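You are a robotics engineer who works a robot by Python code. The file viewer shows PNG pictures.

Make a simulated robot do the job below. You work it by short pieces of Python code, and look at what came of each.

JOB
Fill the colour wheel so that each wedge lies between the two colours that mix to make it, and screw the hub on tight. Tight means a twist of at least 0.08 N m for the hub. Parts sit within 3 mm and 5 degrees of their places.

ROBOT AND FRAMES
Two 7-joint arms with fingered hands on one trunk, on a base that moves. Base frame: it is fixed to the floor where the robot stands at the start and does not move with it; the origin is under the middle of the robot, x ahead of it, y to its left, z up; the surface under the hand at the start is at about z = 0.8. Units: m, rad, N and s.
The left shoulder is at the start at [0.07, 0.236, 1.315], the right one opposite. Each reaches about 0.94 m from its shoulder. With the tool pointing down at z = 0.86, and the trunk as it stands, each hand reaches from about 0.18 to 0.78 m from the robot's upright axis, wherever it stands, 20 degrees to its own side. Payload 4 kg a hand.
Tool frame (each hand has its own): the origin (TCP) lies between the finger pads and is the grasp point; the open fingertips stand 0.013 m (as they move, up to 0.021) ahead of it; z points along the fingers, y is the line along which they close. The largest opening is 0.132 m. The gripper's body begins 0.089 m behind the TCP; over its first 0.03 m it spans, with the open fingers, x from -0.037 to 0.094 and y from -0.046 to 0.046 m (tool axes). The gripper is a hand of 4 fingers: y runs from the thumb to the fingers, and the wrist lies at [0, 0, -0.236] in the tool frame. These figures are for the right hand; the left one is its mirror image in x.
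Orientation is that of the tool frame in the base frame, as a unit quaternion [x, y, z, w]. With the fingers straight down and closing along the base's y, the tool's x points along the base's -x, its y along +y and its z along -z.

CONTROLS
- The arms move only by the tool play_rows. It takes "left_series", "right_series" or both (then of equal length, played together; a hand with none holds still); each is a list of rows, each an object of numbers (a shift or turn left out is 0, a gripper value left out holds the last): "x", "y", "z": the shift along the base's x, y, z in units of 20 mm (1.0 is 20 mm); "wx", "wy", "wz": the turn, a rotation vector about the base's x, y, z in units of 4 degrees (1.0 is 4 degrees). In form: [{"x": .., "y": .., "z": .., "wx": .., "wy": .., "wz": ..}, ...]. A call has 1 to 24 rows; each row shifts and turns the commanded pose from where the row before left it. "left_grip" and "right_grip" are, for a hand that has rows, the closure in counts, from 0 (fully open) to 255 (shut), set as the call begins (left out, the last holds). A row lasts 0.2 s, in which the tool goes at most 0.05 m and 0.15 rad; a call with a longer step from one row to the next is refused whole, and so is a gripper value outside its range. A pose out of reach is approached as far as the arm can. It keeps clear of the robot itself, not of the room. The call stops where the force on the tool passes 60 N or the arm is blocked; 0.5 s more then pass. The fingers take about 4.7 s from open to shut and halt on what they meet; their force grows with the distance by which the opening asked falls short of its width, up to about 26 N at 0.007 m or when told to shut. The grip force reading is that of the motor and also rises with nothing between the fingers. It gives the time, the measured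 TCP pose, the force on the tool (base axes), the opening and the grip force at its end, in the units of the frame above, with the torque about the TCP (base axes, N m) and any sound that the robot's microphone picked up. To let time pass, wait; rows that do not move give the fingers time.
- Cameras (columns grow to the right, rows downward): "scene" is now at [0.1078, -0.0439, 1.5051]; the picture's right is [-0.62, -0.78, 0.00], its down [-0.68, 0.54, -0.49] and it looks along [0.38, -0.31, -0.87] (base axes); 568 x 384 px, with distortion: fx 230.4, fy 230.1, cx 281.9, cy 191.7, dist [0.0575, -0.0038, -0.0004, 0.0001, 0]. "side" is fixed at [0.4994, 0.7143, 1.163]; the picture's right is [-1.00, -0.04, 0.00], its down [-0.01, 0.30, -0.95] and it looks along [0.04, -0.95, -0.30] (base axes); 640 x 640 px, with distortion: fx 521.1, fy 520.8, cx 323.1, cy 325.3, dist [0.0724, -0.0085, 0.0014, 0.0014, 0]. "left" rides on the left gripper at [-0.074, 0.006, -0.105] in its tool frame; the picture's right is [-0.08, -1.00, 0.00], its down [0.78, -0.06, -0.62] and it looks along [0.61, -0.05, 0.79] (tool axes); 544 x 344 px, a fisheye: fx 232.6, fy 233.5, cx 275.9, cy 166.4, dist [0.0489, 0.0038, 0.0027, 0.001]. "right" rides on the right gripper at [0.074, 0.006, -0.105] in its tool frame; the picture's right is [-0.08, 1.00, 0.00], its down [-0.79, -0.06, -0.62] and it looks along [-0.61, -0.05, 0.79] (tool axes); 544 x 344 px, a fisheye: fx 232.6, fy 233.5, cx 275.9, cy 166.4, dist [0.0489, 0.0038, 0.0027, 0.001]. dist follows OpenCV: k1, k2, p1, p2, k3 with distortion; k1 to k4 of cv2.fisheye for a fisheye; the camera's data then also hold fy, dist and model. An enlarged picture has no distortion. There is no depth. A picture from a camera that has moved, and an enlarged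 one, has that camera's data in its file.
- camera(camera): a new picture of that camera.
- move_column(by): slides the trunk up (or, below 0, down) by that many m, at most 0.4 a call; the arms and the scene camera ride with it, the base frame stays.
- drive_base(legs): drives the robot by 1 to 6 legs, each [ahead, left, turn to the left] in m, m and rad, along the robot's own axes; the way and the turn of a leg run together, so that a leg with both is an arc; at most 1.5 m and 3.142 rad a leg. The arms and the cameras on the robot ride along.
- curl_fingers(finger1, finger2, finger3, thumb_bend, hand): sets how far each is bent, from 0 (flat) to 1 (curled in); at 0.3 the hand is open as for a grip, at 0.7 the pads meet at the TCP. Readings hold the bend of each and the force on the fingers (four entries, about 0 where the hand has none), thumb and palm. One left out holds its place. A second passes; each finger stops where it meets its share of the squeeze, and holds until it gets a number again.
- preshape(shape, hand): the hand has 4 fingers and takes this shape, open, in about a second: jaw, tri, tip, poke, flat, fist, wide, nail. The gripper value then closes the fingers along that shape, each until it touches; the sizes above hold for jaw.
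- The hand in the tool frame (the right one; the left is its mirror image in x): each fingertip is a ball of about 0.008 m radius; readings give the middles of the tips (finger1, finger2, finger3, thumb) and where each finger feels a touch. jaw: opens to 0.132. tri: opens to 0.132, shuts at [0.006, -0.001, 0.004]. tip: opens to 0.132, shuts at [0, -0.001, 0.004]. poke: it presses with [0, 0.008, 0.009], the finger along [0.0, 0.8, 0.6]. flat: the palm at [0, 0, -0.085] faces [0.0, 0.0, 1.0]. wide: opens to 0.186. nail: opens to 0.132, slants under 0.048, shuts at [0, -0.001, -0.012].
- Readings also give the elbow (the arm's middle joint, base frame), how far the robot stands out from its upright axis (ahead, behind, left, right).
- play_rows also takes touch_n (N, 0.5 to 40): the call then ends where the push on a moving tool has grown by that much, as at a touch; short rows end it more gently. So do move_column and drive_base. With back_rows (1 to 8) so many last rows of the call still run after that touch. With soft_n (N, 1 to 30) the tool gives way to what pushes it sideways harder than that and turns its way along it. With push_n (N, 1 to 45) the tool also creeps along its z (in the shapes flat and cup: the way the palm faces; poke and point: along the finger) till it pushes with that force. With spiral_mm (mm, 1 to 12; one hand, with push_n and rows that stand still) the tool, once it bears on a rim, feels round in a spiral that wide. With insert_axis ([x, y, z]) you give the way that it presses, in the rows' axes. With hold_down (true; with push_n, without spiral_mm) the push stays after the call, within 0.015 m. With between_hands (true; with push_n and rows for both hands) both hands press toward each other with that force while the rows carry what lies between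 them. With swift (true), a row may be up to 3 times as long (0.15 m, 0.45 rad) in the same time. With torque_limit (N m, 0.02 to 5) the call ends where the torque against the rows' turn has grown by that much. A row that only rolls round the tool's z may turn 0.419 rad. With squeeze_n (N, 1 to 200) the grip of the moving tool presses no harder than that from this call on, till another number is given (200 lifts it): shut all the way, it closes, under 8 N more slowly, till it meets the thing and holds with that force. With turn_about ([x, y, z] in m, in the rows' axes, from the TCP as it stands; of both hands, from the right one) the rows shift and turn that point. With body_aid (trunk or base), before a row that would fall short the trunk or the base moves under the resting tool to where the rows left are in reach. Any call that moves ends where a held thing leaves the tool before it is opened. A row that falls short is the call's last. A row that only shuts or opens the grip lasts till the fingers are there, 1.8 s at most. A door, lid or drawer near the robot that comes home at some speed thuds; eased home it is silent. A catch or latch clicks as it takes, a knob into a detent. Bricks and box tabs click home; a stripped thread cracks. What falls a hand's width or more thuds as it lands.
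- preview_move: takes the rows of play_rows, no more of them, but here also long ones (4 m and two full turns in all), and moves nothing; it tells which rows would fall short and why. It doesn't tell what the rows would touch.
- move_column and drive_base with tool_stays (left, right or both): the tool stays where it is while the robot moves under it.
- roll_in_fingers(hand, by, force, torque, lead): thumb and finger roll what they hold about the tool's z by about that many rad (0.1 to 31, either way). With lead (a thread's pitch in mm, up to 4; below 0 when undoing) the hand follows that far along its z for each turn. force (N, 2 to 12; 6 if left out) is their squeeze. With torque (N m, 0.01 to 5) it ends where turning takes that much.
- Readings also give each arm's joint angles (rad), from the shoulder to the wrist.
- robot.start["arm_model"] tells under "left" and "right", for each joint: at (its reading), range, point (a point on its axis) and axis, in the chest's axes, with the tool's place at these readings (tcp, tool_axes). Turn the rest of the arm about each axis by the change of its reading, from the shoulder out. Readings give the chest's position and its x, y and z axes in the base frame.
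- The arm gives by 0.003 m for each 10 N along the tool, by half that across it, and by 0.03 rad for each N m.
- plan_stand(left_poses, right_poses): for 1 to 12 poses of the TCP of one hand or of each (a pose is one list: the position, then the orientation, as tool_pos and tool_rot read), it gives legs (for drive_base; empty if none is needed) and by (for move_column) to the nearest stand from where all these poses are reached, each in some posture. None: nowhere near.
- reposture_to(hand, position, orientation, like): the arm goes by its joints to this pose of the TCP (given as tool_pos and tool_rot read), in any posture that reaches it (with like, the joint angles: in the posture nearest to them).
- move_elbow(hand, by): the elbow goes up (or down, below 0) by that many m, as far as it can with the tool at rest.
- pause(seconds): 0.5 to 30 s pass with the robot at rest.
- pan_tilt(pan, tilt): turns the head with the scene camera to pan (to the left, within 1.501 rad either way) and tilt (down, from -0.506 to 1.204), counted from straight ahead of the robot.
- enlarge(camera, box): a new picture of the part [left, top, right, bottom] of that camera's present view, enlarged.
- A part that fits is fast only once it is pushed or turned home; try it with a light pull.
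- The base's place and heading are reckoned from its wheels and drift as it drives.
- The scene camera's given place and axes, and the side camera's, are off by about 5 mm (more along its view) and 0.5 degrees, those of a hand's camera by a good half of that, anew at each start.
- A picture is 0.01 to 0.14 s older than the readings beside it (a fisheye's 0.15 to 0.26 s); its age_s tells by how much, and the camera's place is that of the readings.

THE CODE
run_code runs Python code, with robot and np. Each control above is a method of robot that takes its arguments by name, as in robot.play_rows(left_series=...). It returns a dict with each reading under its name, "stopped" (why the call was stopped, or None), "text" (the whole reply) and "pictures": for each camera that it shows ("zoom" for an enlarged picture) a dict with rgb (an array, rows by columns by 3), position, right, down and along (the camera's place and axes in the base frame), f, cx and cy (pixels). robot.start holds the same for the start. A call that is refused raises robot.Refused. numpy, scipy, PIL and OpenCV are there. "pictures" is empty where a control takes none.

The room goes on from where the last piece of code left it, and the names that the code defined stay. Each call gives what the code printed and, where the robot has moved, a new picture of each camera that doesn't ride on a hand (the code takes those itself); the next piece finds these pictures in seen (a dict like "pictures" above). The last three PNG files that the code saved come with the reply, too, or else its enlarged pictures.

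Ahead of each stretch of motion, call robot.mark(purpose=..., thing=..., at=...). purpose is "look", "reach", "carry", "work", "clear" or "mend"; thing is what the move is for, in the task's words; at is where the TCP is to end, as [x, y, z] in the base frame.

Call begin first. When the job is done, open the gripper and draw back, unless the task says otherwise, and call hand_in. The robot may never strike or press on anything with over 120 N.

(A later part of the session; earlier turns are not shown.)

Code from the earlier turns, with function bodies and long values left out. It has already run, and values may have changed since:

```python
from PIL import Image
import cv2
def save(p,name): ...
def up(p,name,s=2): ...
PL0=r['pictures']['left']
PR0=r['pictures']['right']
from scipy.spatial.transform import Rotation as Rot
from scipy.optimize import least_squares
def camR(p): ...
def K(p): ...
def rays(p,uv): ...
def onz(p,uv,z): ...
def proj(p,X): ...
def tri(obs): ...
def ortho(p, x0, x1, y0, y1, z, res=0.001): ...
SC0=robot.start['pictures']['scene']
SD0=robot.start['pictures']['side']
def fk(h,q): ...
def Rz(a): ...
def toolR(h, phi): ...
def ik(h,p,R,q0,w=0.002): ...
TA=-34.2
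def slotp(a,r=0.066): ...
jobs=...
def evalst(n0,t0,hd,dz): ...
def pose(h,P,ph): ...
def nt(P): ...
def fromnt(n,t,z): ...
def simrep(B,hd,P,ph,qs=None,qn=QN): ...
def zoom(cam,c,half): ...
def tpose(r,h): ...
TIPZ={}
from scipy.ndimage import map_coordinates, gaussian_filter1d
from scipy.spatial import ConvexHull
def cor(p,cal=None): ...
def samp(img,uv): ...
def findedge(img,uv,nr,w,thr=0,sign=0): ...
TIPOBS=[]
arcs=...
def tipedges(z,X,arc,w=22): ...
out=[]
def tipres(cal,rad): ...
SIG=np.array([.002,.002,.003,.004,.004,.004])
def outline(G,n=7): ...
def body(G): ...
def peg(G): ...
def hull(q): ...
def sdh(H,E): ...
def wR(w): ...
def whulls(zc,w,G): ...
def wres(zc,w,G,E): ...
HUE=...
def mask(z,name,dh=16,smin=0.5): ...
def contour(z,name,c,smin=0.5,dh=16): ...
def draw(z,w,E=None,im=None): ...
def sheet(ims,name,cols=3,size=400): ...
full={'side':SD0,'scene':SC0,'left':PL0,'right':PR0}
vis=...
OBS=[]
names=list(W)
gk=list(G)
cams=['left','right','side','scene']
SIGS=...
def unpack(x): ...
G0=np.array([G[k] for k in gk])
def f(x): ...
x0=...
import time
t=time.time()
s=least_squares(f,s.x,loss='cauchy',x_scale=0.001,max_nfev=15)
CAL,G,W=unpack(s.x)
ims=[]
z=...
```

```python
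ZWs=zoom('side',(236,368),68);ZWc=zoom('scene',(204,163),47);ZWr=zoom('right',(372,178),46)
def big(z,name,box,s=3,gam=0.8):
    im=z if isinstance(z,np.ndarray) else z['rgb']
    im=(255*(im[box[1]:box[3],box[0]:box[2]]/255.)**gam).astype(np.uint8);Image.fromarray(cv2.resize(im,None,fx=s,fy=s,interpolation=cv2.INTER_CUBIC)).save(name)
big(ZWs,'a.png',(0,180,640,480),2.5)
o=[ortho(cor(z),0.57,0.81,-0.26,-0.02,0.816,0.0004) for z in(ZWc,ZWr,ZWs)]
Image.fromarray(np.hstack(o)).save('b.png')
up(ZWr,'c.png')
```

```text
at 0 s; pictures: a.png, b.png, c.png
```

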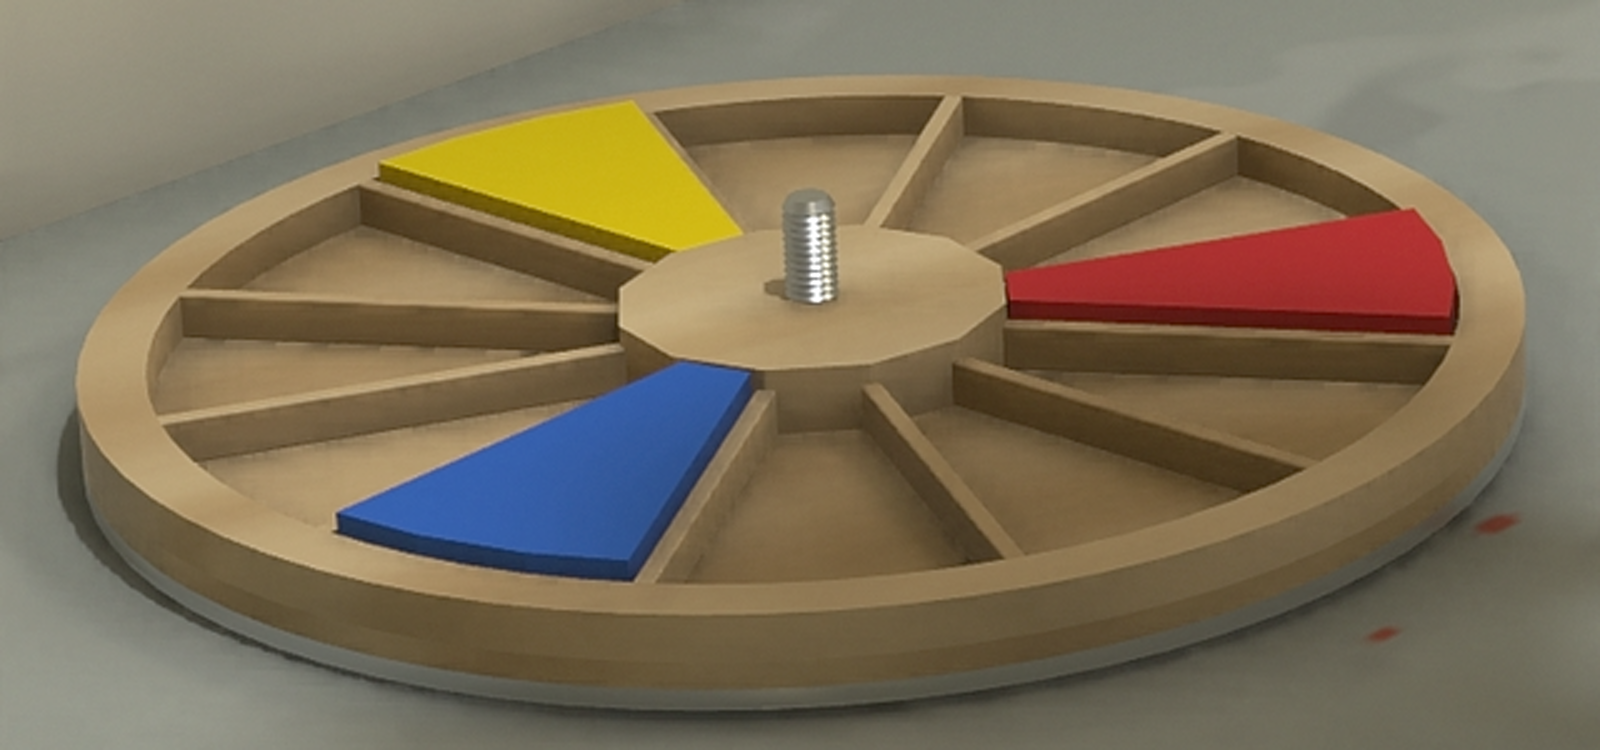

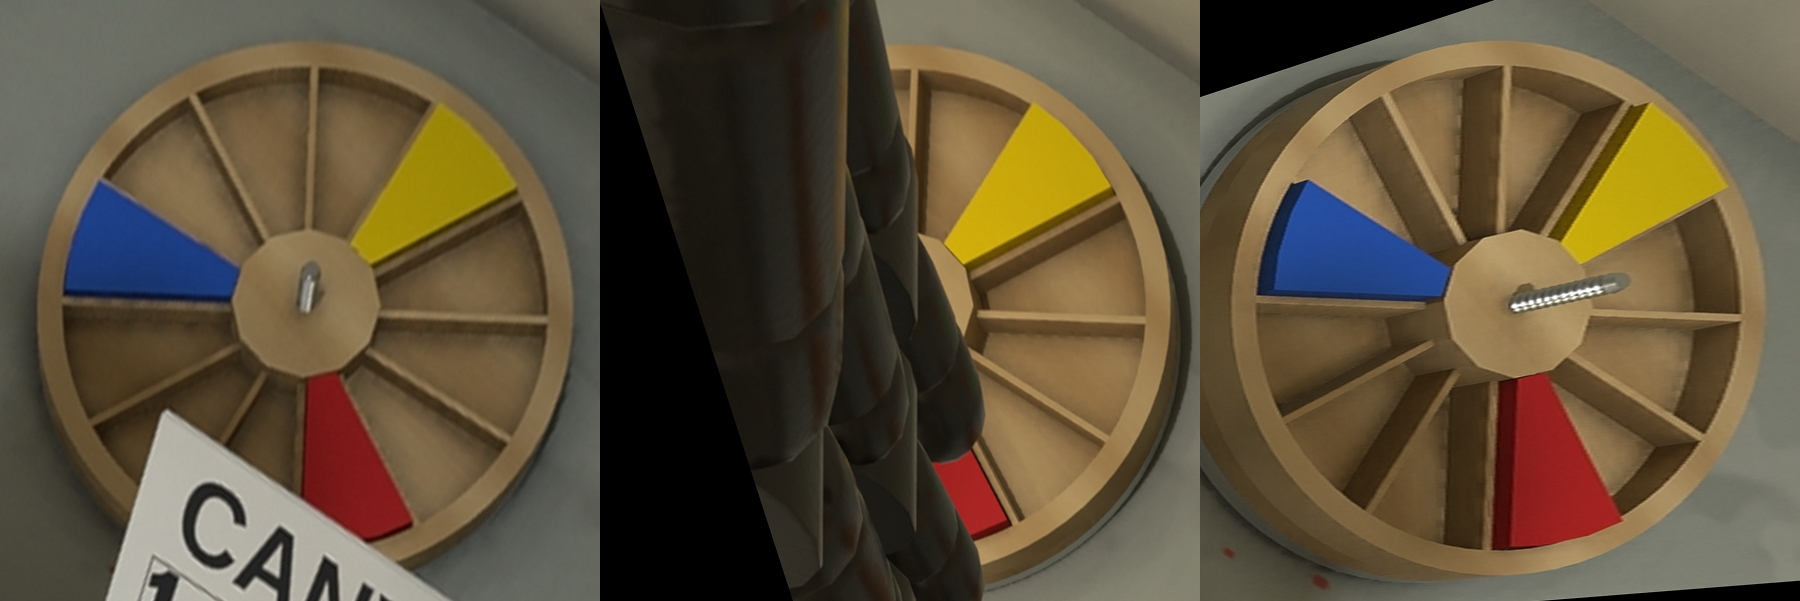

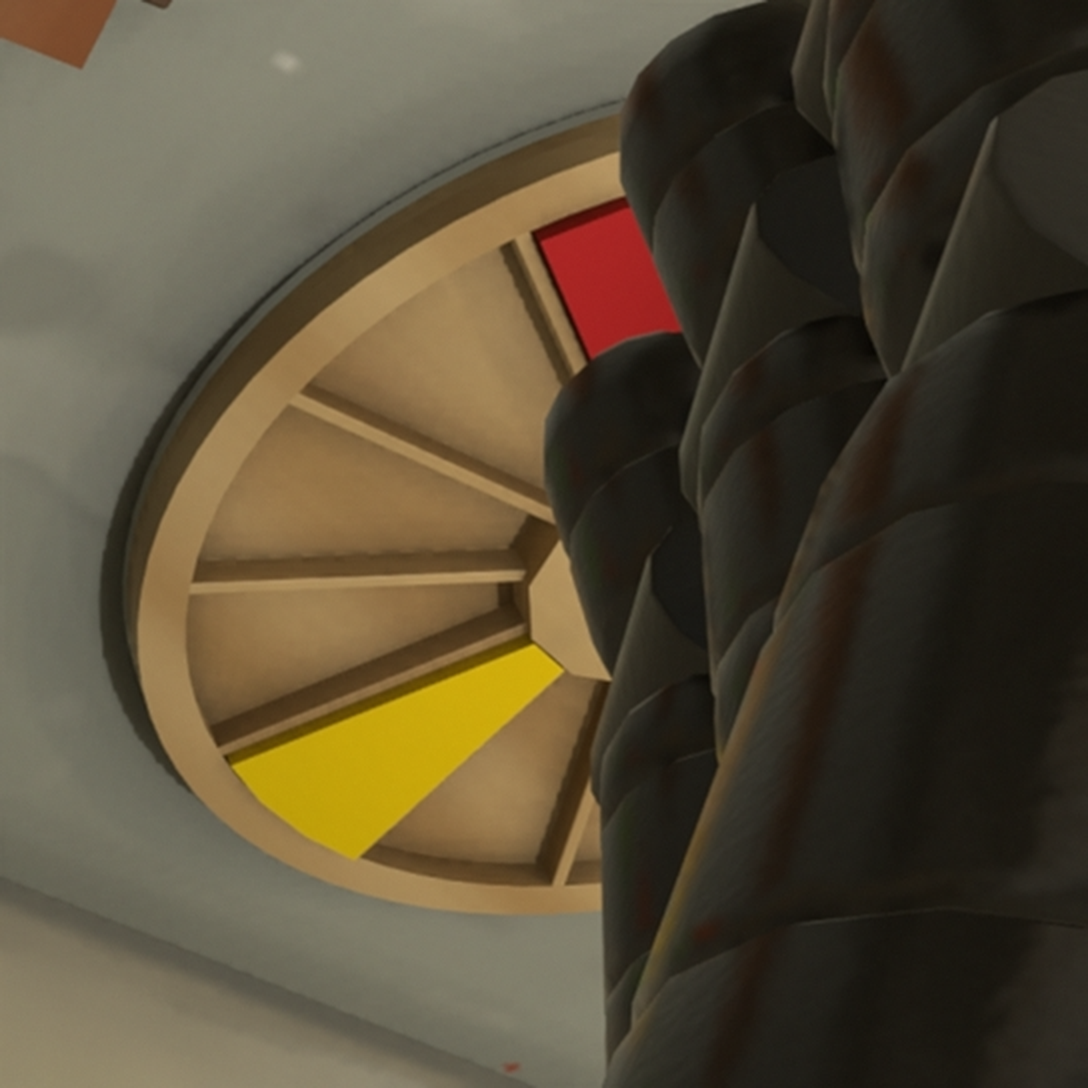

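```python
# wheel frame: origin at centre, at the level of the rim top; slot k at angle 15+30k
WG=dict(Ro=0.107,Ri=0.0965,dw=0.0016,ba=0.0283,bh=0.003,fd=0.0065,pt=0.003,pg=0.0023,pro=0.0957)
WH=np.array([0.6865,-0.143,0.816,-2.0])
PRIM={75:'blue',195:'red',315:'yellow'};PLACED={}
def wheelpts(g):
    P=[];T=[]
    def arc(r,z,a): a=np.radians(a);P.append(np.c_[r*np.cos(a),r*np.sin(a),np.full(len(a),z)]);T.append(np.c_[-np.sin(a),np.cos(a),0*a])
    def line(a,off,z,rs): R=Rz(a);P.append(np.c_[rs,np.full(len(rs),off),np.full(len(rs),z)]@R.T);T.append(np.tile(R[:,0],(len(rs),1)))
    arc(g['Ro'],0,np.arange(0,360,3.));rs=np.linspace(0.036,0.091,9)
    for a in range(15,360,30):
        if a in PRIM:
            arc(g['pro'],g['pt'],a+np.linspace(-11,11,7));line(a-15,g['pg'],g['pt'],rs);line(a+15,-g['pg'],g['pt'],rs)
        elif a not in PLACED:
            arc(g['Ri'],0,a+np.linspace(-11,11,7));line(a-15,g['dw'],0,rs);line(a+15,-g['dw'],0,rs)
            line(a+90,-g['ba'],g['bh'],np.linspace(-.005,.005,4))
            if FLOOR: arc(g['Ri'],-g['fd'],a+np.linspace(-10,10,3));line(a-15,g['dw'],-g['fd'],rs[1::3]);line(a+15,-g['dw'],-g['fd'],rs[1::3])
    return np.vstack(P),np.vstack(T)
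FLOOR=True
def wheelh(x,y,g):
    r=np.hypot(x,y);an=np.degrees(np.arctan2(y,x))%360;k=(an//30).astype(int)%12*30+15;da=np.radians(an-k)
    u=r*np.cos(da);side=r*np.sin(np.radians(15)-abs(da))
    H=np.full(x.shape,-g['fd']);H[np.isin(k,list(PRIM)+list(PLACED))]=g['pt'];H[side<g['dw']]=0;H[r>g['Ri']]=0;H[r>g['Ro']]=-0.016;H[u<g['ba']]=g['bh'];H[r<0.0045]=0.021
    H[np.isin(k,list(PLACED))&(np.hypot(u-G['rp'],r*np.sin(da))<0.008)]=0.02
    return H
def wheeledges(z,wh,w=5,held=None,thr=3):
    zc=cor(z);P,T=wheelpts(WG);R=wR(wh);o=R.T@(zc['position']-wh[:3]);d=o-P;d/=np.linalg.norm(d,axis=1,keepdims=True)
    Q=P[:,None]+d[:,None]*np.arange(0.0006,0.06,0.0006)[None,:,None]
    v=(wheelh(Q[...,0],Q[...,1],WG)<Q[...,2]).all(1)
    X=P@R.T+wh[:3];uv=proj(zc,X);t=proj(zc,X+1e-4*T@R.T)-uv;t/=np.linalg.norm(t,axis=1,keepdims=True);n=np.c_[t[:,1],-t[:,0]]
    H_,W_=z['rgb'].shape[:2];v&=(uv[:,0]>5)&(uv[:,0]<W_-6)&(uv[:,1]>5)&(uv[:,1]<H_-6)&((X-zc['position'])@zc['along']>0.02)
    if held is not None: v&=wres(zc,held,G,uv)>w+4
    idx=np.where(v)[0]
    hsv=cv2.cvtColor(cv2.GaussianBlur(z['rgb'],(0,0),1.5).astype(np.float32)/255,cv2.COLOR_RGB2HSV)
    a=samp(hsv,uv[idx]+(w+2)*n[idx]);b=samp(hsv,uv[idx]-(w+2)*n[idx]);outer=np.hypot(P[idx,0],P[idx,1])>0.1
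    good=(np.where(outer,np.maximum(a[:,1],b[:,1]),np.minimum(a[:,1],b[:,1]))>0.3)&(np.minimum(a[:,2],b[:,2])>0.17)
    idx=idx[good]
    if not len(idx): return idx,np.zeros((0,2)),np.zeros((0,2))
    E,ok=findedge(z['rgb'].astype(float),uv[idx],n[idx],w,thr)
    return idx[ok],E[ok],n[idx][ok]
def wheelres(zc,wh,P,ob):
    idx,E,n=ob;return ((proj(zc,P[idx]@wR(wh).T+wh[:3])-E)*n).sum(1)
def drawwheel(z,wh,ob,im=None):
    im=z['rgb'].copy() if im is None else im;uv=proj(cor(z),wheelpts(WG)[0][ob[0]]@wR(wh).T+wh[:3])
    for u,e,n in zip(uv,ob[1],ob[2]):
        t=np.array([n[1],-n[0]])*3;col=(255,255,255) if abs((u-e)@n)<1.5 else (255,0,255)
        cv2.line(im,tuple(((u-t)*16).round().astype(int)),tuple(((u+t)*16).round().astype(int)),col,1,cv2.LINE_AA,4)
    return im
wk=list(WG);zs=[ZWs,ZWc,ZWr];offs=np.zeros((3,2));offs[1]=[0,0.001];offs[2]=[-0.001,0.001]
for w in(4,3,2,2):
    obs=[wheeledges(z,WH+np.r_[o,0,0],w) for z,o in zip(zs,offs)]
    def f(x):
        P=wheelpts(dict(zip(wk,x[4:13])))[0];wh=x[:4]*[1,1,1,1000];of=x[13:].reshape(3,2)
        return np.concatenate([wheelres(cor(z),wh+np.r_[o,0,0],P,ob) for z,o,ob in zip(zs,of,obs)]+[x[13:]/0.0005])
    s=least_squares(f,np.r_[WH/[1,1,1,1000],[WG[k] for k in wk],offs.ravel()],loss='cauchy',f_scale=0.7,x_scale=0.001)
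    WH=s.x[:4]*[1,1,1,1000];WG=dict(zip(wk,map(float,s.x[4:13])));offs=s.x[13:].reshape(3,2)
print(WH,{k:round(v,5) for k,v in WG.items()},offs,np.median(abs(s.fun)))
sheet([drawwheel(z,WH+np.r_[o,0,0],ob) for z,o,ob in zip(zs,offs,obs)],'a.png',3,600)
d=rays(cor(ZWs),[(808/2.5,180+197/2.5),(783/2.5,180+250/2.5),(837/2.5,180+250/2.5)]);o=cor(ZWs)['position'];print(o+d*((WH[1]-o[1])/d[:,1])[:,None])
```

```text
[ 0.6883 -0.1421  0.8134 -2.3357] {'Ro': 0.10752, 'Ri': 0.09753, 'dw': 0.00147, 'ba': 0.02879, 'bh': 0.00332, 'fd': 0.00688, 'pt': 0.00287, 'pg': 0.00204, 'pro': 0.09664} [[-0.     -0.0032]
 [-0.0001 -0.    ]
 [ 0.0001  0.0023]] 0.15695082102671387
[[ 0.6874 -0.1421  0.8336]
 [ 0.6916 -0.1421  0.825 ]
 [ 0.6834 -0.1421  0.8252]]
at 0 s; pictures: a.png
```

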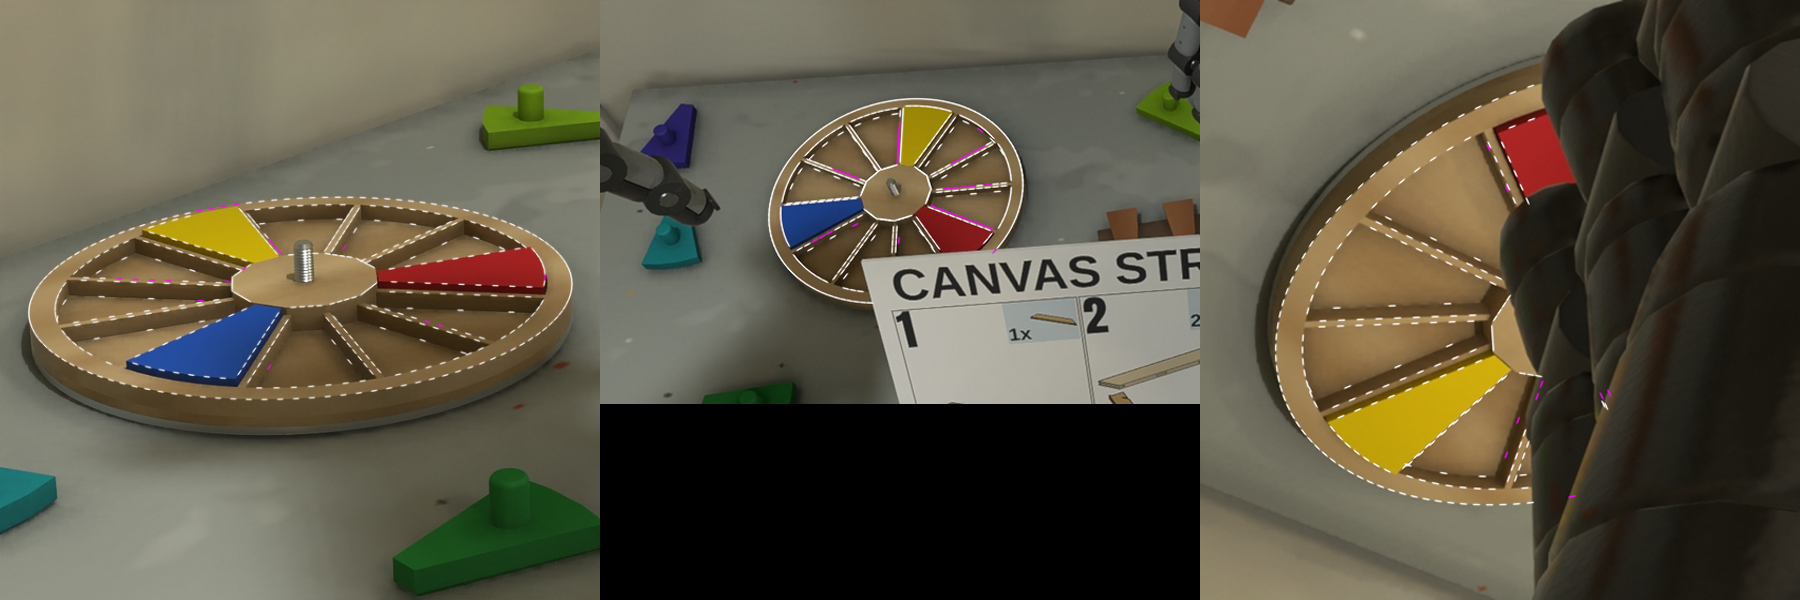

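```python
offs=np.zeros((3,2))
def f(x):
    P=wheelpts(dict(zip(wk,x[4:13])))[0];wh=x[:4]*[1,1,1,1000]
    return np.concatenate([wheelres(cor(z),wh,P,ob) for z,ob in zip(zs,obs)])
s=least_squares(f,s.x[:13],loss='soft_l1',f_scale=0.7,x_scale=0.001)
WH=s.x[:4]*[1,1,1,1000];WG=dict(zip(wk,map(float,s.x[4:13])));print(WH,{k:round(v,5) for k,v in WG.items()},np.median(abs(s.fun)))
W0={k:v.copy() for k,v in W.items()};WH0=WH.copy();CAL0={k:v.copy() for k,v in CAL.items()};OBS0=OBS;WOBS0=list(zip(zs,obs))
robot.mark(purpose='reach',thing='blue-green wedge',at=[0.658,-0.088,1.129])
r=robot.drive_base(legs=[[0.178,0.029,-0.291]]);print(r['text'])
r=robot.preshape(shape='tip',hand='left');print(r['text']);LAST=r
```

```text
[ 0.6871 -0.1411  0.8151 -2.4488] {'Ro': 0.10687, 'Ri': 0.09699, 'dw': 0.0014, 'ba': 0.02859, 'bh': 0.00336, 'fd': 0.00688, 'pt': 0.00289, 'pg': 0.00207, 'pro': 0.09603} 0.47971679836223635
clock: 2.3
left_tool_pos: [0.6584, -0.0839, 1.1304]
left_tool_rot: [0.147, 0.989, 0.001, -0.002]
left_wrist_force: [0.2, -0.8, 0.2]
left_ft_torque: [0.01, 0.01, 0.02]
left_grip_width: 0.1319
left_finger_force: 0.1
left_shape: jaw
left_bend: [0.3, 0.3, 0.3, 0.3]
left_finger forces: [0.0, 0.1, 0.1, 0.1, 0.0, 0.0]
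left_fingertips: [[-0.0229, 0.0742, 0.0048], [0.0002, 0.0736, 0.0053], [0.0227, 0.074, 0.0051], [0.0003, -0.076, 0.0041]]
left_joint angles: [2.152, 0.326, -1.906, 1.855, -1.285, 0.489, -1.637]
left_elbow: [0.6183, 0.2042, 1.4906]
right_tool_pos: [0.4892, -0.4636, 1.0534]
right_tool_rot: [0.147, 0.989, 0.001, -0.001]
right_wrist_force: [0.6, -0.2, 1.1]
right_ft_torque: [0.0, 0.03, 0.01]
right_grip_width: 0.1316
right_finger_force: 0.1
right_shape: jaw
right_bend: [0.3, 0.3, 0.3, 0.3]
right_finger forces: [0.0, 0.0, 0.0, 0.0, 0.1, 0.0]
right_fingertips: [[0.0225, 0.0738, 0.005], [0.0003, 0.0738, 0.0053], [-0.0235, 0.0741, 0.0046], [0.0004, -0.0752, 0.0036]]
right_joint angles: [-0.599, 2.168, 0.489, 2.15, -1.134, 0.295, 0.962]
right_elbow: [0.2333, -0.55, 1.4693]
trunk travel left (down, up): [-0.794, 0.146]
robot x, y, heading: [0.1847, 0.0026, -0.298]
stands out: [0.583, 0.288, 0.385, 0.601]
chest position: [0.1846, 0.0007, 1.3153]
chest axes: [[0.9566, -0.2914, -0.0039], [0.2915, 0.9566, 0.0012], [0.0033, -0.0023, 1.0]]
head pan, tilt: [-0.674, 1.058]
clock: 3.2
left_tool_pos: [0.6592, -0.0818, 1.129]
left_tool_rot: [0.147, 0.989, 0.001, 0.0]
left_wrist_force: [0.0, -0.4, 0.2]
left_ft_torque: [0.0, -0.01, 0.0]
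left_grip_width: 0.132
left_finger_force: 0.0
left_shape: tip
left_bend: [0.01, 0.3, 0.01, 0.25]
left_finger forces: [0.0, 0.1, 0.0, 0.0, 0.1, 0.0]
left_fingertips: [[-0.0234, 0.1025, -0.0113], [0.0002, 0.0736, 0.0053], [0.0233, 0.1015, -0.0111], [-0.0003, -0.0757, 0.0034]]
left_joint angles: [2.152, 0.326, -1.906, 1.854, -1.285, 0.489, -1.637]
left_elbow: [0.6183, 0.2042, 1.4906]
right_tool_pos: [0.489, -0.4642, 1.0534]
right_tool_rot: [0.148, 0.989, 0.001, -0.001]
right_wrist_force: [0.1, -0.1, -0.5]
right_ft_torque: [0.0, 0.01, 0.01]
right_grip_width: 0.1316
right_finger_force: 0.0
right_shape: jaw
right_bend: [0.3, 0.3, 0.3, 0.3]
right_finger forces: [0.0, 0.0, 0.1, 0.1, 0.0, 0.1]
right_fingertips: [[0.0225, 0.0738, 0.005], [0.0003, 0.0738, 0.0053], [-0.0235, 0.0741, 0.0046], [0.0004, -0.0752, 0.0036]]
right_joint angles: [-0.599, 2.168, 0.487, 2.15, -1.134, 0.295, 0.962]
right_elbow: [0.2333, -0.55, 1.4693]
trunk travel left (down, up): [-0.794, 0.146]
robot x, y, heading: [0.1846, 0.0027, -0.298]
stands out: [0.582, 0.288, 0.385, 0.601]
chest position: [0.1851, 0.0015, 1.3154]
chest axes: [[0.9566, -0.2915, -0.0031], [0.2915, 0.9566, 0.0011], [0.0026, -0.002, 1.0]]
head pan, tilt: [-0.674, 1.058]
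at 3 s; pictures: scene, side
```

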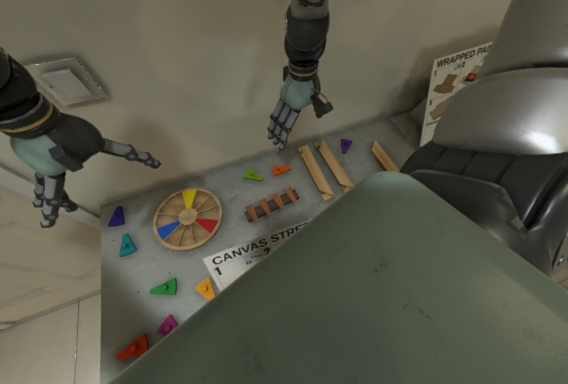

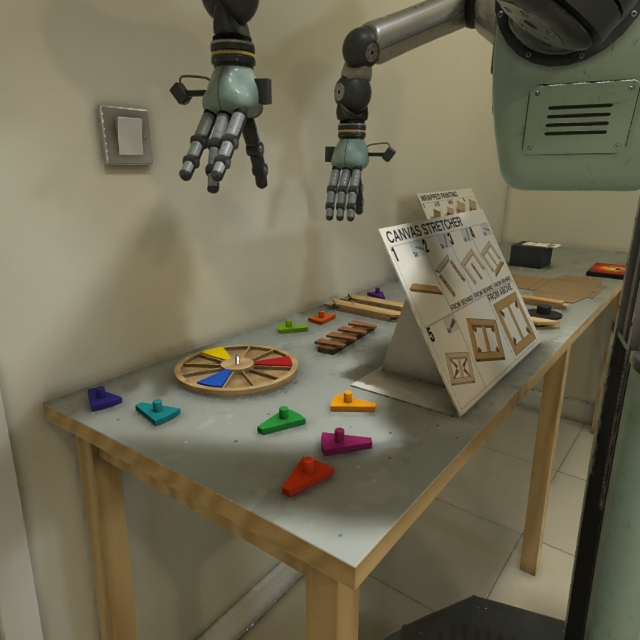

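```python
def cam(c):
    p=dict(robot.camera(camera=c)['pictures'][c]);p['cam']=c;return p
full={c:cam(c) for c in cams}
for h in('left','right'):
    p,R=tpose(LAST,h);print(h,'cam in tool',R.T@(full[h]['position']-p),(R.T@camR(full[h])).T.ravel())
print({k:v for k,v in full['side'].items() if k!='rgb'})
vis={'scene':['green','redorange','violet','indigo','teal','yellowgreen','orange'],'left':['magenta','yelloworange','yellowgreen','orange','green','redorange'],'right':['violet','orange','yellowgreen']}
OBS1=[]
for c,L in vis.items():
    for k in L:
        u=proj(full[c],W[k][:3]+[0,0,.01])[0];z=zoom(c,u,{'side':54,'scene':47,'left':45,'right':50}[c])
        E=contour(z,k,proj(z,W[k][:3]+[0,0,.01])[0],0.75 if k in('yelloworange','orange') else 0.5);OBS1.append((k,z,E))
def fitw(obs,w0,free=(0,1,3),prior=None):
    free=list(free);sc=np.array([1,1,1,1000,1000,1000.])[:len(w0)];zc=[(cor(z),E) for z,E in obs if len(E)]
    def mk(x): w=np.array(w0,float);w[free]=x*sc[free];return w
    def f(x):
        r=np.concatenate([wres(z,mk(x),G,E) for z,E in zc])
        return r if prior is None else np.r_[r,((mk(x)-w0)/prior)[free]]
    s=least_squares(f,(w0/sc)[free],loss='soft_l1',f_scale=2,x_scale=0.001);s=least_squares(f,s.x,loss='cauchy',f_scale=1,x_scale=0.001)
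    return mk(s.x),float(np.median(abs(s.fun)))
ims=[]
def crop(z,w,E,pad=30):
    im=draw(z,w,E);H=np.vstack(whulls(cor(z),w,G));c=(H.min(0)+H.max(0))/2;r=int((H.max(0)-H.min(0)).max()+pad)
    return cv2.getRectSubPix(im,(r,r),tuple(map(float,c)))
for k,z,E in OBS1:
    if len(E):
        w,e=fitw([(z,E)],W[k]);print(k,z['cam'],w-W[k],round(e,2));ims.append(crop(z,w,E))
sheet(ims,'a.png',5,260)
Image.fromarray(np.hstack([full['left']['rgb'],full['right']['rgb']])).save('b.png')
```

```text
left cam in tool [-0.0722  0.0032 -0.106 ] [-0.076  -0.9971 -0.0007  0.7832 -0.0592 -0.619   0.6171 -0.0476  0.7854]
right cam in tool [ 0.0745  0.0064 -0.1046] [-0.0764  0.9971  0.0003 -0.786  -0.06   -0.6154 -0.6136 -0.0472  0.7882]
{'position': array([0.4994, 0.7143, 1.163 ]), 'right': array([-0.999, -0.044,  0.   ]), 'down': array([-0.0132,  0.2991, -0.9541]), 'along': array([ 0.042 , -0.9532, -0.2994]), 'f': 521.1, 'cx': 323.1, 'cy': 325.3, 'fy': 520.8, 'dist': array([ 0.0724, -0.0085,  0.0014,  0.0014,  0.    ]), 'model': 'radial', 'age_s': 0.016, 'cam': 'side'}
green scene [-0.0004 -0.0012  0.     -0.0847] 0.38
redorange scene [ 0.0004 -0.0009  0.     -0.0649] 0.52
violet scene [-0.0047 -0.0005  0.     -0.2809] 0.44
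indigo scene [-0.0004 -0.003   0.     -0.658 ] 0.09
teal scene [-0.0003 -0.0021  0.     -0.7085] 0.23
yellowgreen scene [-0.0031 -0.0032  0.     -0.3942] 0.07
orange scene [-0.004  -0.003   0.      0.0314] 0.2
magenta left [-0.0023  0.0007  0.     -0.2467] 0.24
yelloworange left [ 0.0002 -0.0017  0.     -0.281 ] 0.32
yellowgreen left [-0.0022 -0.0026  0.     -0.4752] 0.19
orange left [-0.0035 -0.0027  0.     -0.335 ] 0.4
green left [ 0.0007 -0.0024  0.     -0.2882] 0.08
redorange left [ 0.0018 -0.003   0.     -0.4863] 0.3
violet right [-0.0051  0.0003  0.     -0.5068] 0.25
orange right [-0.004  -0.0011  0.     -0.2963] 0.46
yellowgreen right [-0.0036 -0.0007  0.     -0.5274] 0.5
at 3 s; pictures: a.png, b.png
```

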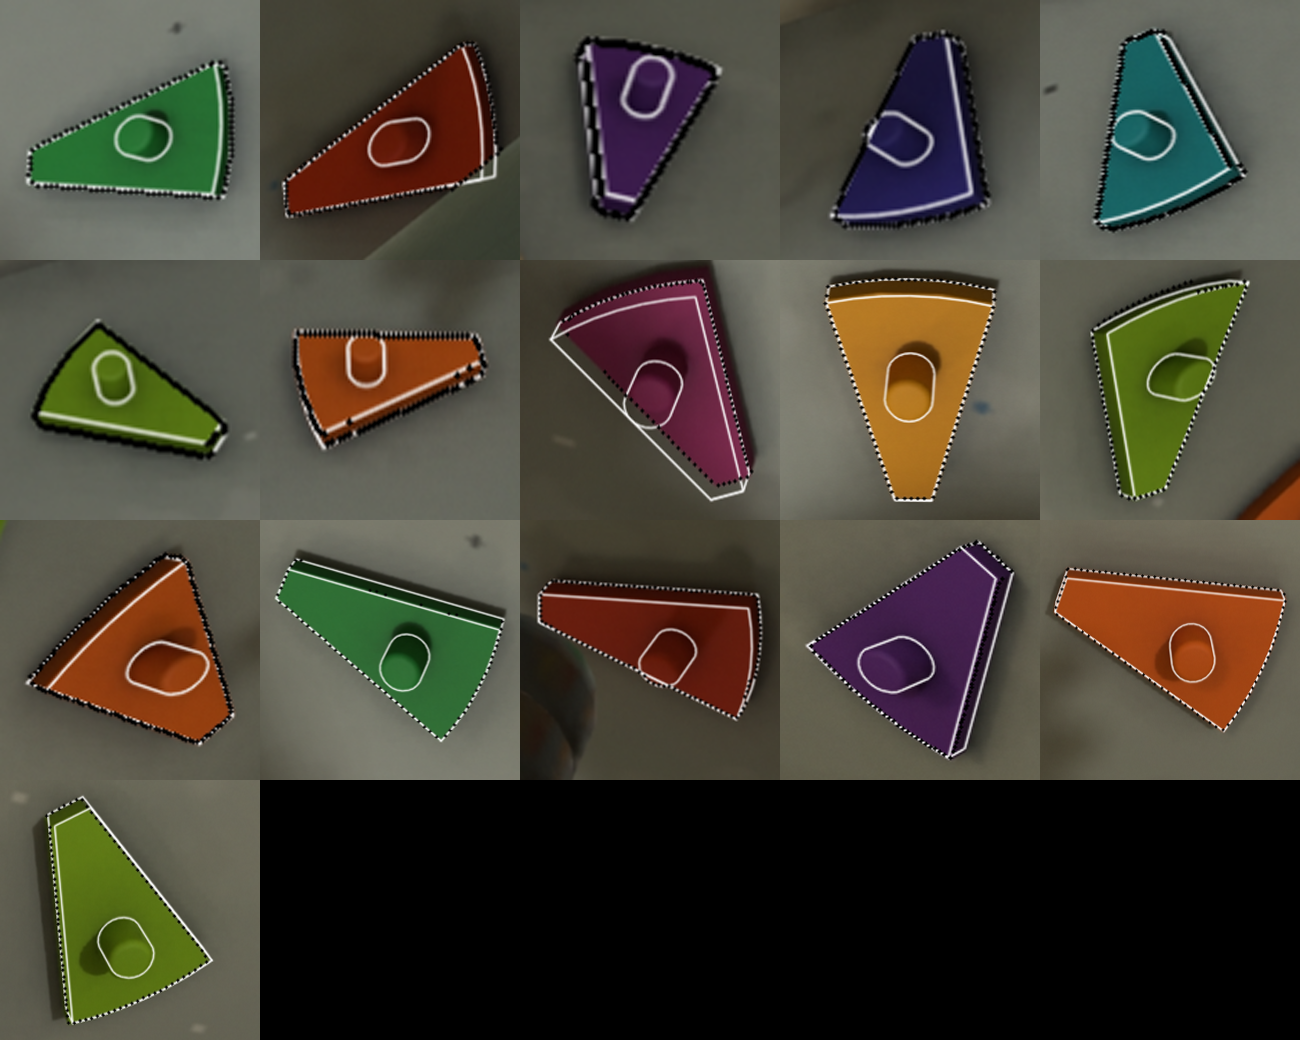

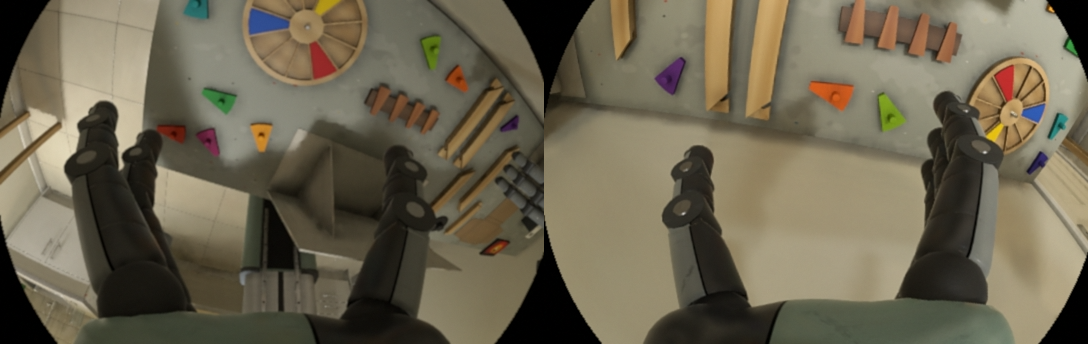

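```python
r=robot.camera(camera='left');print([k for k in r if k not in('pictures',)],r['text'][:300]);print(r['pictures']['left']['position']-full['left']['position'])
def fitwheel(zs,wh0,ws=(6,4,2),free=(0,1,3),held=None):
    free=list(free);wh=np.array(wh0,float);sc=np.array([1,1,1,1000,1000,1000.])[:len(wh)];P=wheelpts(WG)[0];zc=[cor(z) for z in zs]
    for w in ws:
        obs=[wheeledges(z,wh,w,held) for z in zs]
        def mk(x): v=wh.copy();v[free]=x*sc[free];return v
        s=least_squares(lambda x:np.concatenate([wheelres(z,mk(x),P,o) for z,o in zip(zc,obs)]),(wh/sc)[free],loss='cauchy',f_scale=max(0.7,w/3),x_scale=0.001);wh=mk(s.x)
    return wh,obs,float(np.median(abs(s.fun)))
WZ1=[zoom('left',proj(full['left'],WH[:3])[0],68),zoom('scene',proj(full['scene'],WH[:3])[0],47),zoom('right',proj(full['right'],WH[:3])[0],55)]
WOBS1=[]
for z in WZ1:
    wh,ob,e=fitwheel([z],WH+[-0.0012,-0.0025,0,-0.4],(5,4,3,2));print(z['cam'],wh,e);WOBS1.append((z,ob[0],wh))
sheet([drawwheel(z,wh,ob) for z,ob,wh in WOBS1],'a.png',3,544)
OBS1=[o for o in OBS1 if not(o[0]=='magenta' and o[1]['cam']=='left')]
def odo(w,o): return np.r_[Rz(o[2]*1000)@w[:3]+[o[0],o[1],0],w[3]+o[2]*1000]
def f(x):
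    cal,g,w=unpack(x);o=x[60:63];wh=x[63:67]*[1,1,1,1000];P=wheelpts(dict(zip(wk,x[67:76])))[0]
    nz={'left':x[76:82],'right':x[82:88]};ns=np.array([.0007]*3+[.002]*3)
    return np.concatenate([tipres({h:cal[h]+nz[h] for h in nz},x[32])/0.0008,nz['left']/ns,nz['right']/ns]+[cal[c]/SIGS[c] for c in cams]+[[(x[32]-0.008)/0.0005],[((g['ri']*0.982+g['ro'])-(x[68]+x[70]))/0.0001]]
      +[wres(cor(z,cal),w[k],g,E)/2.0 for k,z,E in OBS0]+[wres(cor(z,cal),odo(w[k],o),g,E)/2.0 for k,z,E in OBS1]
      +[wheelres(cor(z,cal),wh,P,ob)/2 for z,ob in WOBS0]+[wheelres(cor(z,cal),odo(wh,o),P,ob)/2 for z,ob,_ in WOBS1])
x0=np.r_[np.concatenate([CAL[c] for c in cams]),[G[k] for k in gk],0.8004,0.0085,np.concatenate([[W0[k][0],W0[k][1],W0[k][3]/1000] for k in names]),0,0.002,-0.0004,WH0/[1,1,1,1000],[WG[k] for k in wk],np.zeros(12)]
t=time.time();s=least_squares(f,x0,loss='soft_l1',x_scale=0.001,max_nfev=10);print(time.time()-t);XB=s.x
cal,g,w=unpack(XB);print(cal,{k:round(v,5) for k,v in g.items()},XB[31:33],XB[60:63],XB[63:67],dict(zip(wk,XB[67:76].round(5))),XB[76:],np.median(abs(s.fun))*2,sep='\n')
```

```text
['stopped', 'text', 'taken'] taken
[0. 0. 0.]
left [ 0.6865 -0.1436  0.8151 -2.6022] 0.23493922591598917
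scene [ 0.6856 -0.1438  0.8151 -2.6452] 0.2561417746244601
right [ 0.6842 -0.145   0.8151 -2.7765] 0.5924513039030124
9.52917766571045
{'left': array([ 0.    , -0.0013,  0.0024, -0.0016,  0.0019, -0.0002]), 'right': array([-0.    ,  0.0032, -0.0002,  0.0084, -0.0041,  0.0117]), 'side': array([-0.0011,  0.0002,  0.0016, -0.0029,  0.0033, -0.0061]), 'scene': array([ 0.0008, -0.0018,  0.0004, -0.0055, -0.0013,  0.007 ])}
{'rp': np.float64(0.07217), 'ri': np.float64(0.02997), 'ro': np.float64(0.09611), 'g': np.float64(0.00247), 'h': np.float64(0.00936), 'pr': np.float64(0.00646), 'ph': np.float64(0.01618)}
[0.8007 0.0085]
[-0.0002  0.0021 -0.0004]
[ 0.6867 -0.1406  0.8147 -0.0023]
{'Ro': np.float64(0.10702), 'Ri': np.float64(0.09715), 'dw': np.float64(0.00133), 'ba': np.float64(0.0287), 'bh': np.float64(0.00338), 'fd': np.float64(0.00691), 'pt': np.float64(0.00294), 'pg': np.float64(0.00197), 'pro': np.float64(0.0963)}
[-0.     -0.0012  0.0003  0.0007 -0.      0.0011  0.001  -0.0001 -0.0013  0.0001  0.001  -0.0024]
0.4224485015946055
at 3 s; pictures: a.png
```

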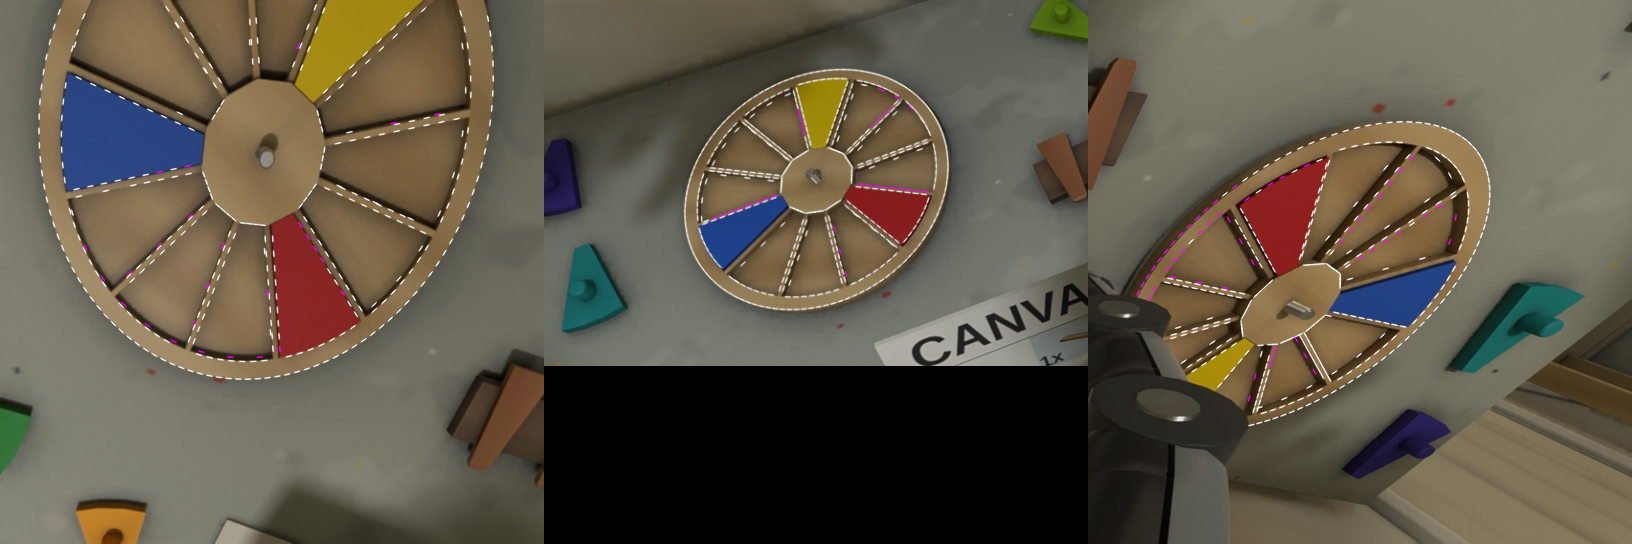

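```python
cal,G,w=unpack(XB);G={k:float(v) for k,v in G.items()};o=XB[60:63];ZT=float(XB[31])
CAL={k:v.copy() for k,v in cal.items()};W={k:odo(v,o) for k,v in w.items()};WH=odo(XB[63:67]*[1,1,1,1000],o);WG=dict(zip(wk,map(float,XB[67:76])))
sc_=cor(full['side']);Rn=Rz(o[2]*1000)@camR(sc_);pn=Rz(o[2]*1000)@sc_['position']+[o[0],o[1],0];Rs=camR(full['side'])
CAL['side']=np.r_[Rs.T@(pn-full['side']['position']),cv2.Rodrigues(Rs.T@Rn)[0].ravel()]
TCT={}
for h,nz in(('left',XB[76:82]),('right',XB[82:88])):
    zc=cor(TIPZ[h][0],{h:cal[h]+nz});p,R=tpose(robot.start,h);Rc=camR(zc);TCT[h]=(Rc.T@(p-zc['position']),Rc.T@R)
def toolof(z):
    zc=cor(z);Rc=camR(zc);t,R=TCT[z['cam']];return zc['position']+Rc@t,Rc@R
def here(h): return toolof(cam(h))
def phiof(h,R):
    v=R[:,0]*(-1 if h=='left' else 1);return np.degrees(np.arctan2(v[1],v[0]))
def wrap(a): return (a+180)%360-180
def path(pts,blend=0.04):
    pts=[np.array(p,float) for p in pts];out=[pts[0]]
    for a,b,c in zip(pts,pts[1:],pts[2:]):
        la,lc=np.linalg.norm(a-b),np.linalg.norm(c-b)
        if la<1e-6 or lc<1e-6: out.append(b);continue
        p0=b+(a-b)*min(blend,la*0.5)/la;p2=b+(c-b)*min(blend,lc*0.5)/lc
        out+=[(1-u)**2*p0+2*u*(1-u)*b+u*u*p2 for u in np.linspace(0,1,12)]
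    out.append(pts[-1]);P=np.array(out);S=np.r_[0,np.cumsum(np.linalg.norm(np.diff(P,axis=0),axis=1))];return P,S
def prof(n,a=2,b=2):
    v=np.minimum(1,np.minimum((np.arange(n)+1)/(a+1),(n-np.arange(n))/(b+1)));return np.r_[0,np.cumsum(v)]/v.sum()
def mkrows(pts,dyaw=0,tilt=(0,0,0),step=0.04,rstep=8.2,lead=0,tail=0,blend=0.04,nmin=1):
    P,S=path(pts,blend);L=S[-1]
    for n in range(max(nmin,lead+tail+1),80):
        u=prof(n);ur=np.r_[np.zeros(lead),prof(n-lead-tail,1,1),np.ones(tail)]
        if np.diff(u).max()*L<=step and np.diff(ur).max()*abs(dyaw)<=rstep: break
    Q=np.stack([np.interp(u*L,S,P[:,k]) for k in range(3)],1) if L>0 else np.tile(P[0],(n+1,1))
    Rs=[Rz(dyaw*a)@cv2.Rodrigues(np.radians(np.array(tilt,float))*a)[0] for a in ur];rows=[]
    for i in range(n):
        d=(Q[i+1]-Q[i])/0.02;w=np.degrees(Rot.from_matrix(Rs[i+1]@Rs[i].T).as_rotvec())/4
        rows.append(dict(zip(('x','y','z','wx','wy','wz'),map(float,np.r_[d,w]))))
    return rows
def upright(v,to=(0,0,-1)): return np.degrees(np.cross(v,to))
def brief(r,h):
    global LAST;LAST=r
    print('t',r['clock'],'stopped',r['stopped'],'|',h,'pos',r[h+'_tool_pos'],'F',r[h+'_wrist_force'],'T',r[h+'_ft_torque'],'w',r[h+'_grip_width'],'ff',r[h+'_finger forces'])
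    print('   q',r[h+'_joint angles'],'elbow',nt(np.array(r[h+'_elbow'])).round(3),'chest z',r['chest position'][2],'tips',r[h+'_fingertips'][1],r[h+'_fingertips'][3])
    ex=[l for l in r['text'].split('\n') if l.split(':')[0] not in robot.start]
    if ex: print('   ',ex)
def play(h,rows,grip=None,**kw):
    a={h+'_series':rows}
    if grip is not None: a[h+'_grip']=grip
    r=robot.play_rows(**a,**kw);brief(r,h);return r
def prev(h,rows): print(len(rows),'rows:',robot.preview_move(**{h+'_series':rows})['text'])
SLOT={k:v[2] for k,v in jobs.items()}
p,R=here('left');print(p,phiof('left',R),upright(R[:,2]),here('right')[0],upright(here('right')[1][:,2]));print(W,WH)
tgt=np.r_[W['teal'][:2],0.862]
rows=mkrows([p,tgt+[0,0,0.07],tgt],110+TA-phiof('left',R),nmin=16);prev('left',rows)
```

```text
[ 0.6578 -0.0829  1.1297] -16.907484690612073 [-0.1691 -0.2451 -0.    ] [ 0.49   -0.4647  1.0526] [-0.1501 -0.1483 -0.    ]
{'indigo': array([  0.8705,  -0.0163,   0.8007, 134.7649]), 'teal': array([  0.7693,   0.0262,   0.8007, 149.5837]), 'green': array([   0.5833,    0.041 ,    0.8007, -134.4113]), 'redorange': array([  0.5403,   0.1713,   0.8007, 238.1328]), 'magenta': array([0.5032, 0.1008, 0.8007, 4.9832]), 'yelloworange': array([  0.491 ,  -0.0163,   0.8007, 346.0877]), 'yellowgreen': array([  0.6188,  -0.3856,   0.8007, 367.1525]), 'orange': array([  0.5495,  -0.4605,   0.8007, 407.0647]), 'violet': array([  0.4016,  -0.7028,   0.8007, 287.0762])} [ 0.6856 -0.1429  0.8147 -2.6418]
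16 rows: every row is in reach
left fingertips at the last pose, as now bent (base frame): [[0.676, 0.075, 0.874], [0.697, 0.046, 0.858], [0.665, 0.03, 0.874], [0.843, 0.009, 0.859]]
at 3 s; pictures: scene, side
```

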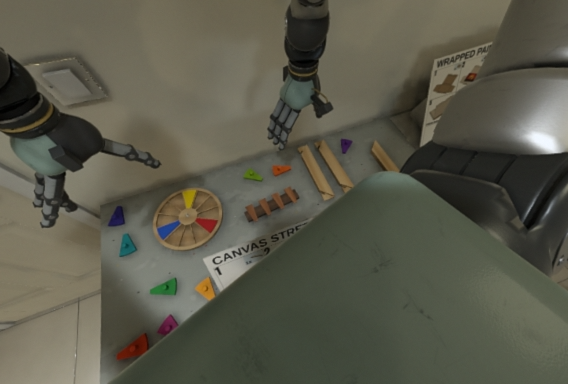

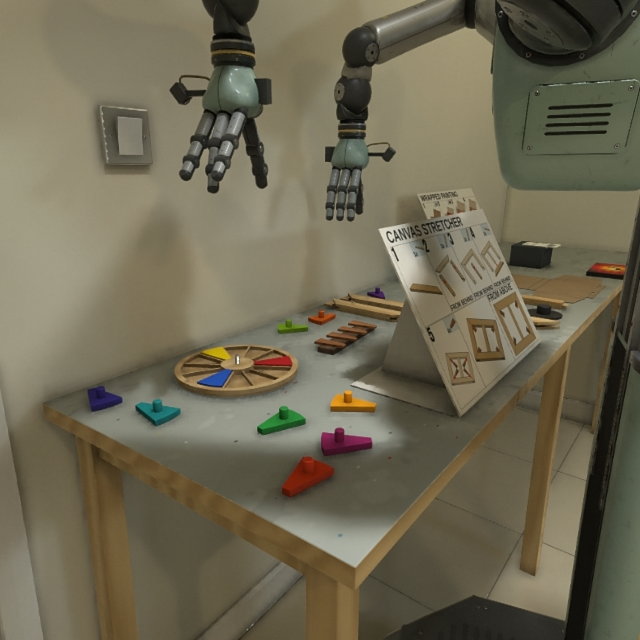

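```python
NAME=dict(teal='blue-green wedge',indigo='blue-violet wedge',green='green wedge',redorange='red-orange wedge',magenta='red-violet wedge',yelloworange='yellow-orange wedge',yellowgreen='yellow-green wedge',orange='orange wedge',violet='violet wedge')
def mark(pur,k,at): robot.mark(purpose=pur,thing=NAME.get(k,k),at=[round(float(v),4) for v in at])
mark('reach','teal',np.r_[W['teal'][:2],0.827])
r=play('left',rows,198)
SMIN=dict(yelloworange=0.75,orange=0.75,redorange=0.7)
def lookw(h,k,w0,half=90):
    fc=cam(h);z=zoom(h,proj(cor(fc),w0[:3]+wR(w0)@[-0.009,0,.006])[0],half)
    E=contour(z,k,proj(cor(z),w0[:3])[0],SMIN.get(k,0.5));return z,E,fc
z,E,fc=lookw('left','teal',W['teal'])
p,R=toolof(z);print('tool',p,phiof('left',R),upright(R[:,2]),'target',tgt)
for fr,w0 in(((0,1,3),W['teal']),((0,1,2,3),W['teal']),(range(6),np.r_[W['teal'],0,0])): print(fitw([(z,E)],w0,fr))
w,e=fitw([(z,E)],W['teal'])
zs_=zoom('side',proj(cor(full['side']),p)[0],100)
sheet([draw(z,w,E),zs_['rgb'],fc['rgb']],'a.png',3,544)
```

```text
t 7.6 stopped None | left pos [0.7688, 0.0277, 0.8641] F [0.1, -0.2, -0.9] T [-0.02, 0.02, 0.01] w 0.0283 ff [0.0, 0.0, 0.0, 0.0, 0.0, 0.0]
   q [1.599, 0.52, -2.072, 1.524, -1.082, 0.051, -0.513] elbow [0.402 0.588 1.309] chest z 1.3156 tips [-0.0003, 0.0224, 0.0063] [0.0005, -0.0247, 0.0029]
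    ["left joints allow a turn about the tool's z of: [2.618, -3.665]"]
tool [0.7666 0.0287 0.8638] 75.94443138370741 [ 0.3076 -0.4183  0.    ] target [0.7693 0.0262 0.862 ]
(array([  0.7669,   0.0275,   0.8007, 149.1317]), 0.4334937781683287)
(array([  0.7657,   0.0254,   0.7964, 149.1123]), 0.11373710702061857)
(array([  0.7664,   0.024 ,   0.7969, 151.2419,  19.0658,  10.9936]), 0.07022067329736226)
at 8 s; pictures: scene, side, a.png
```

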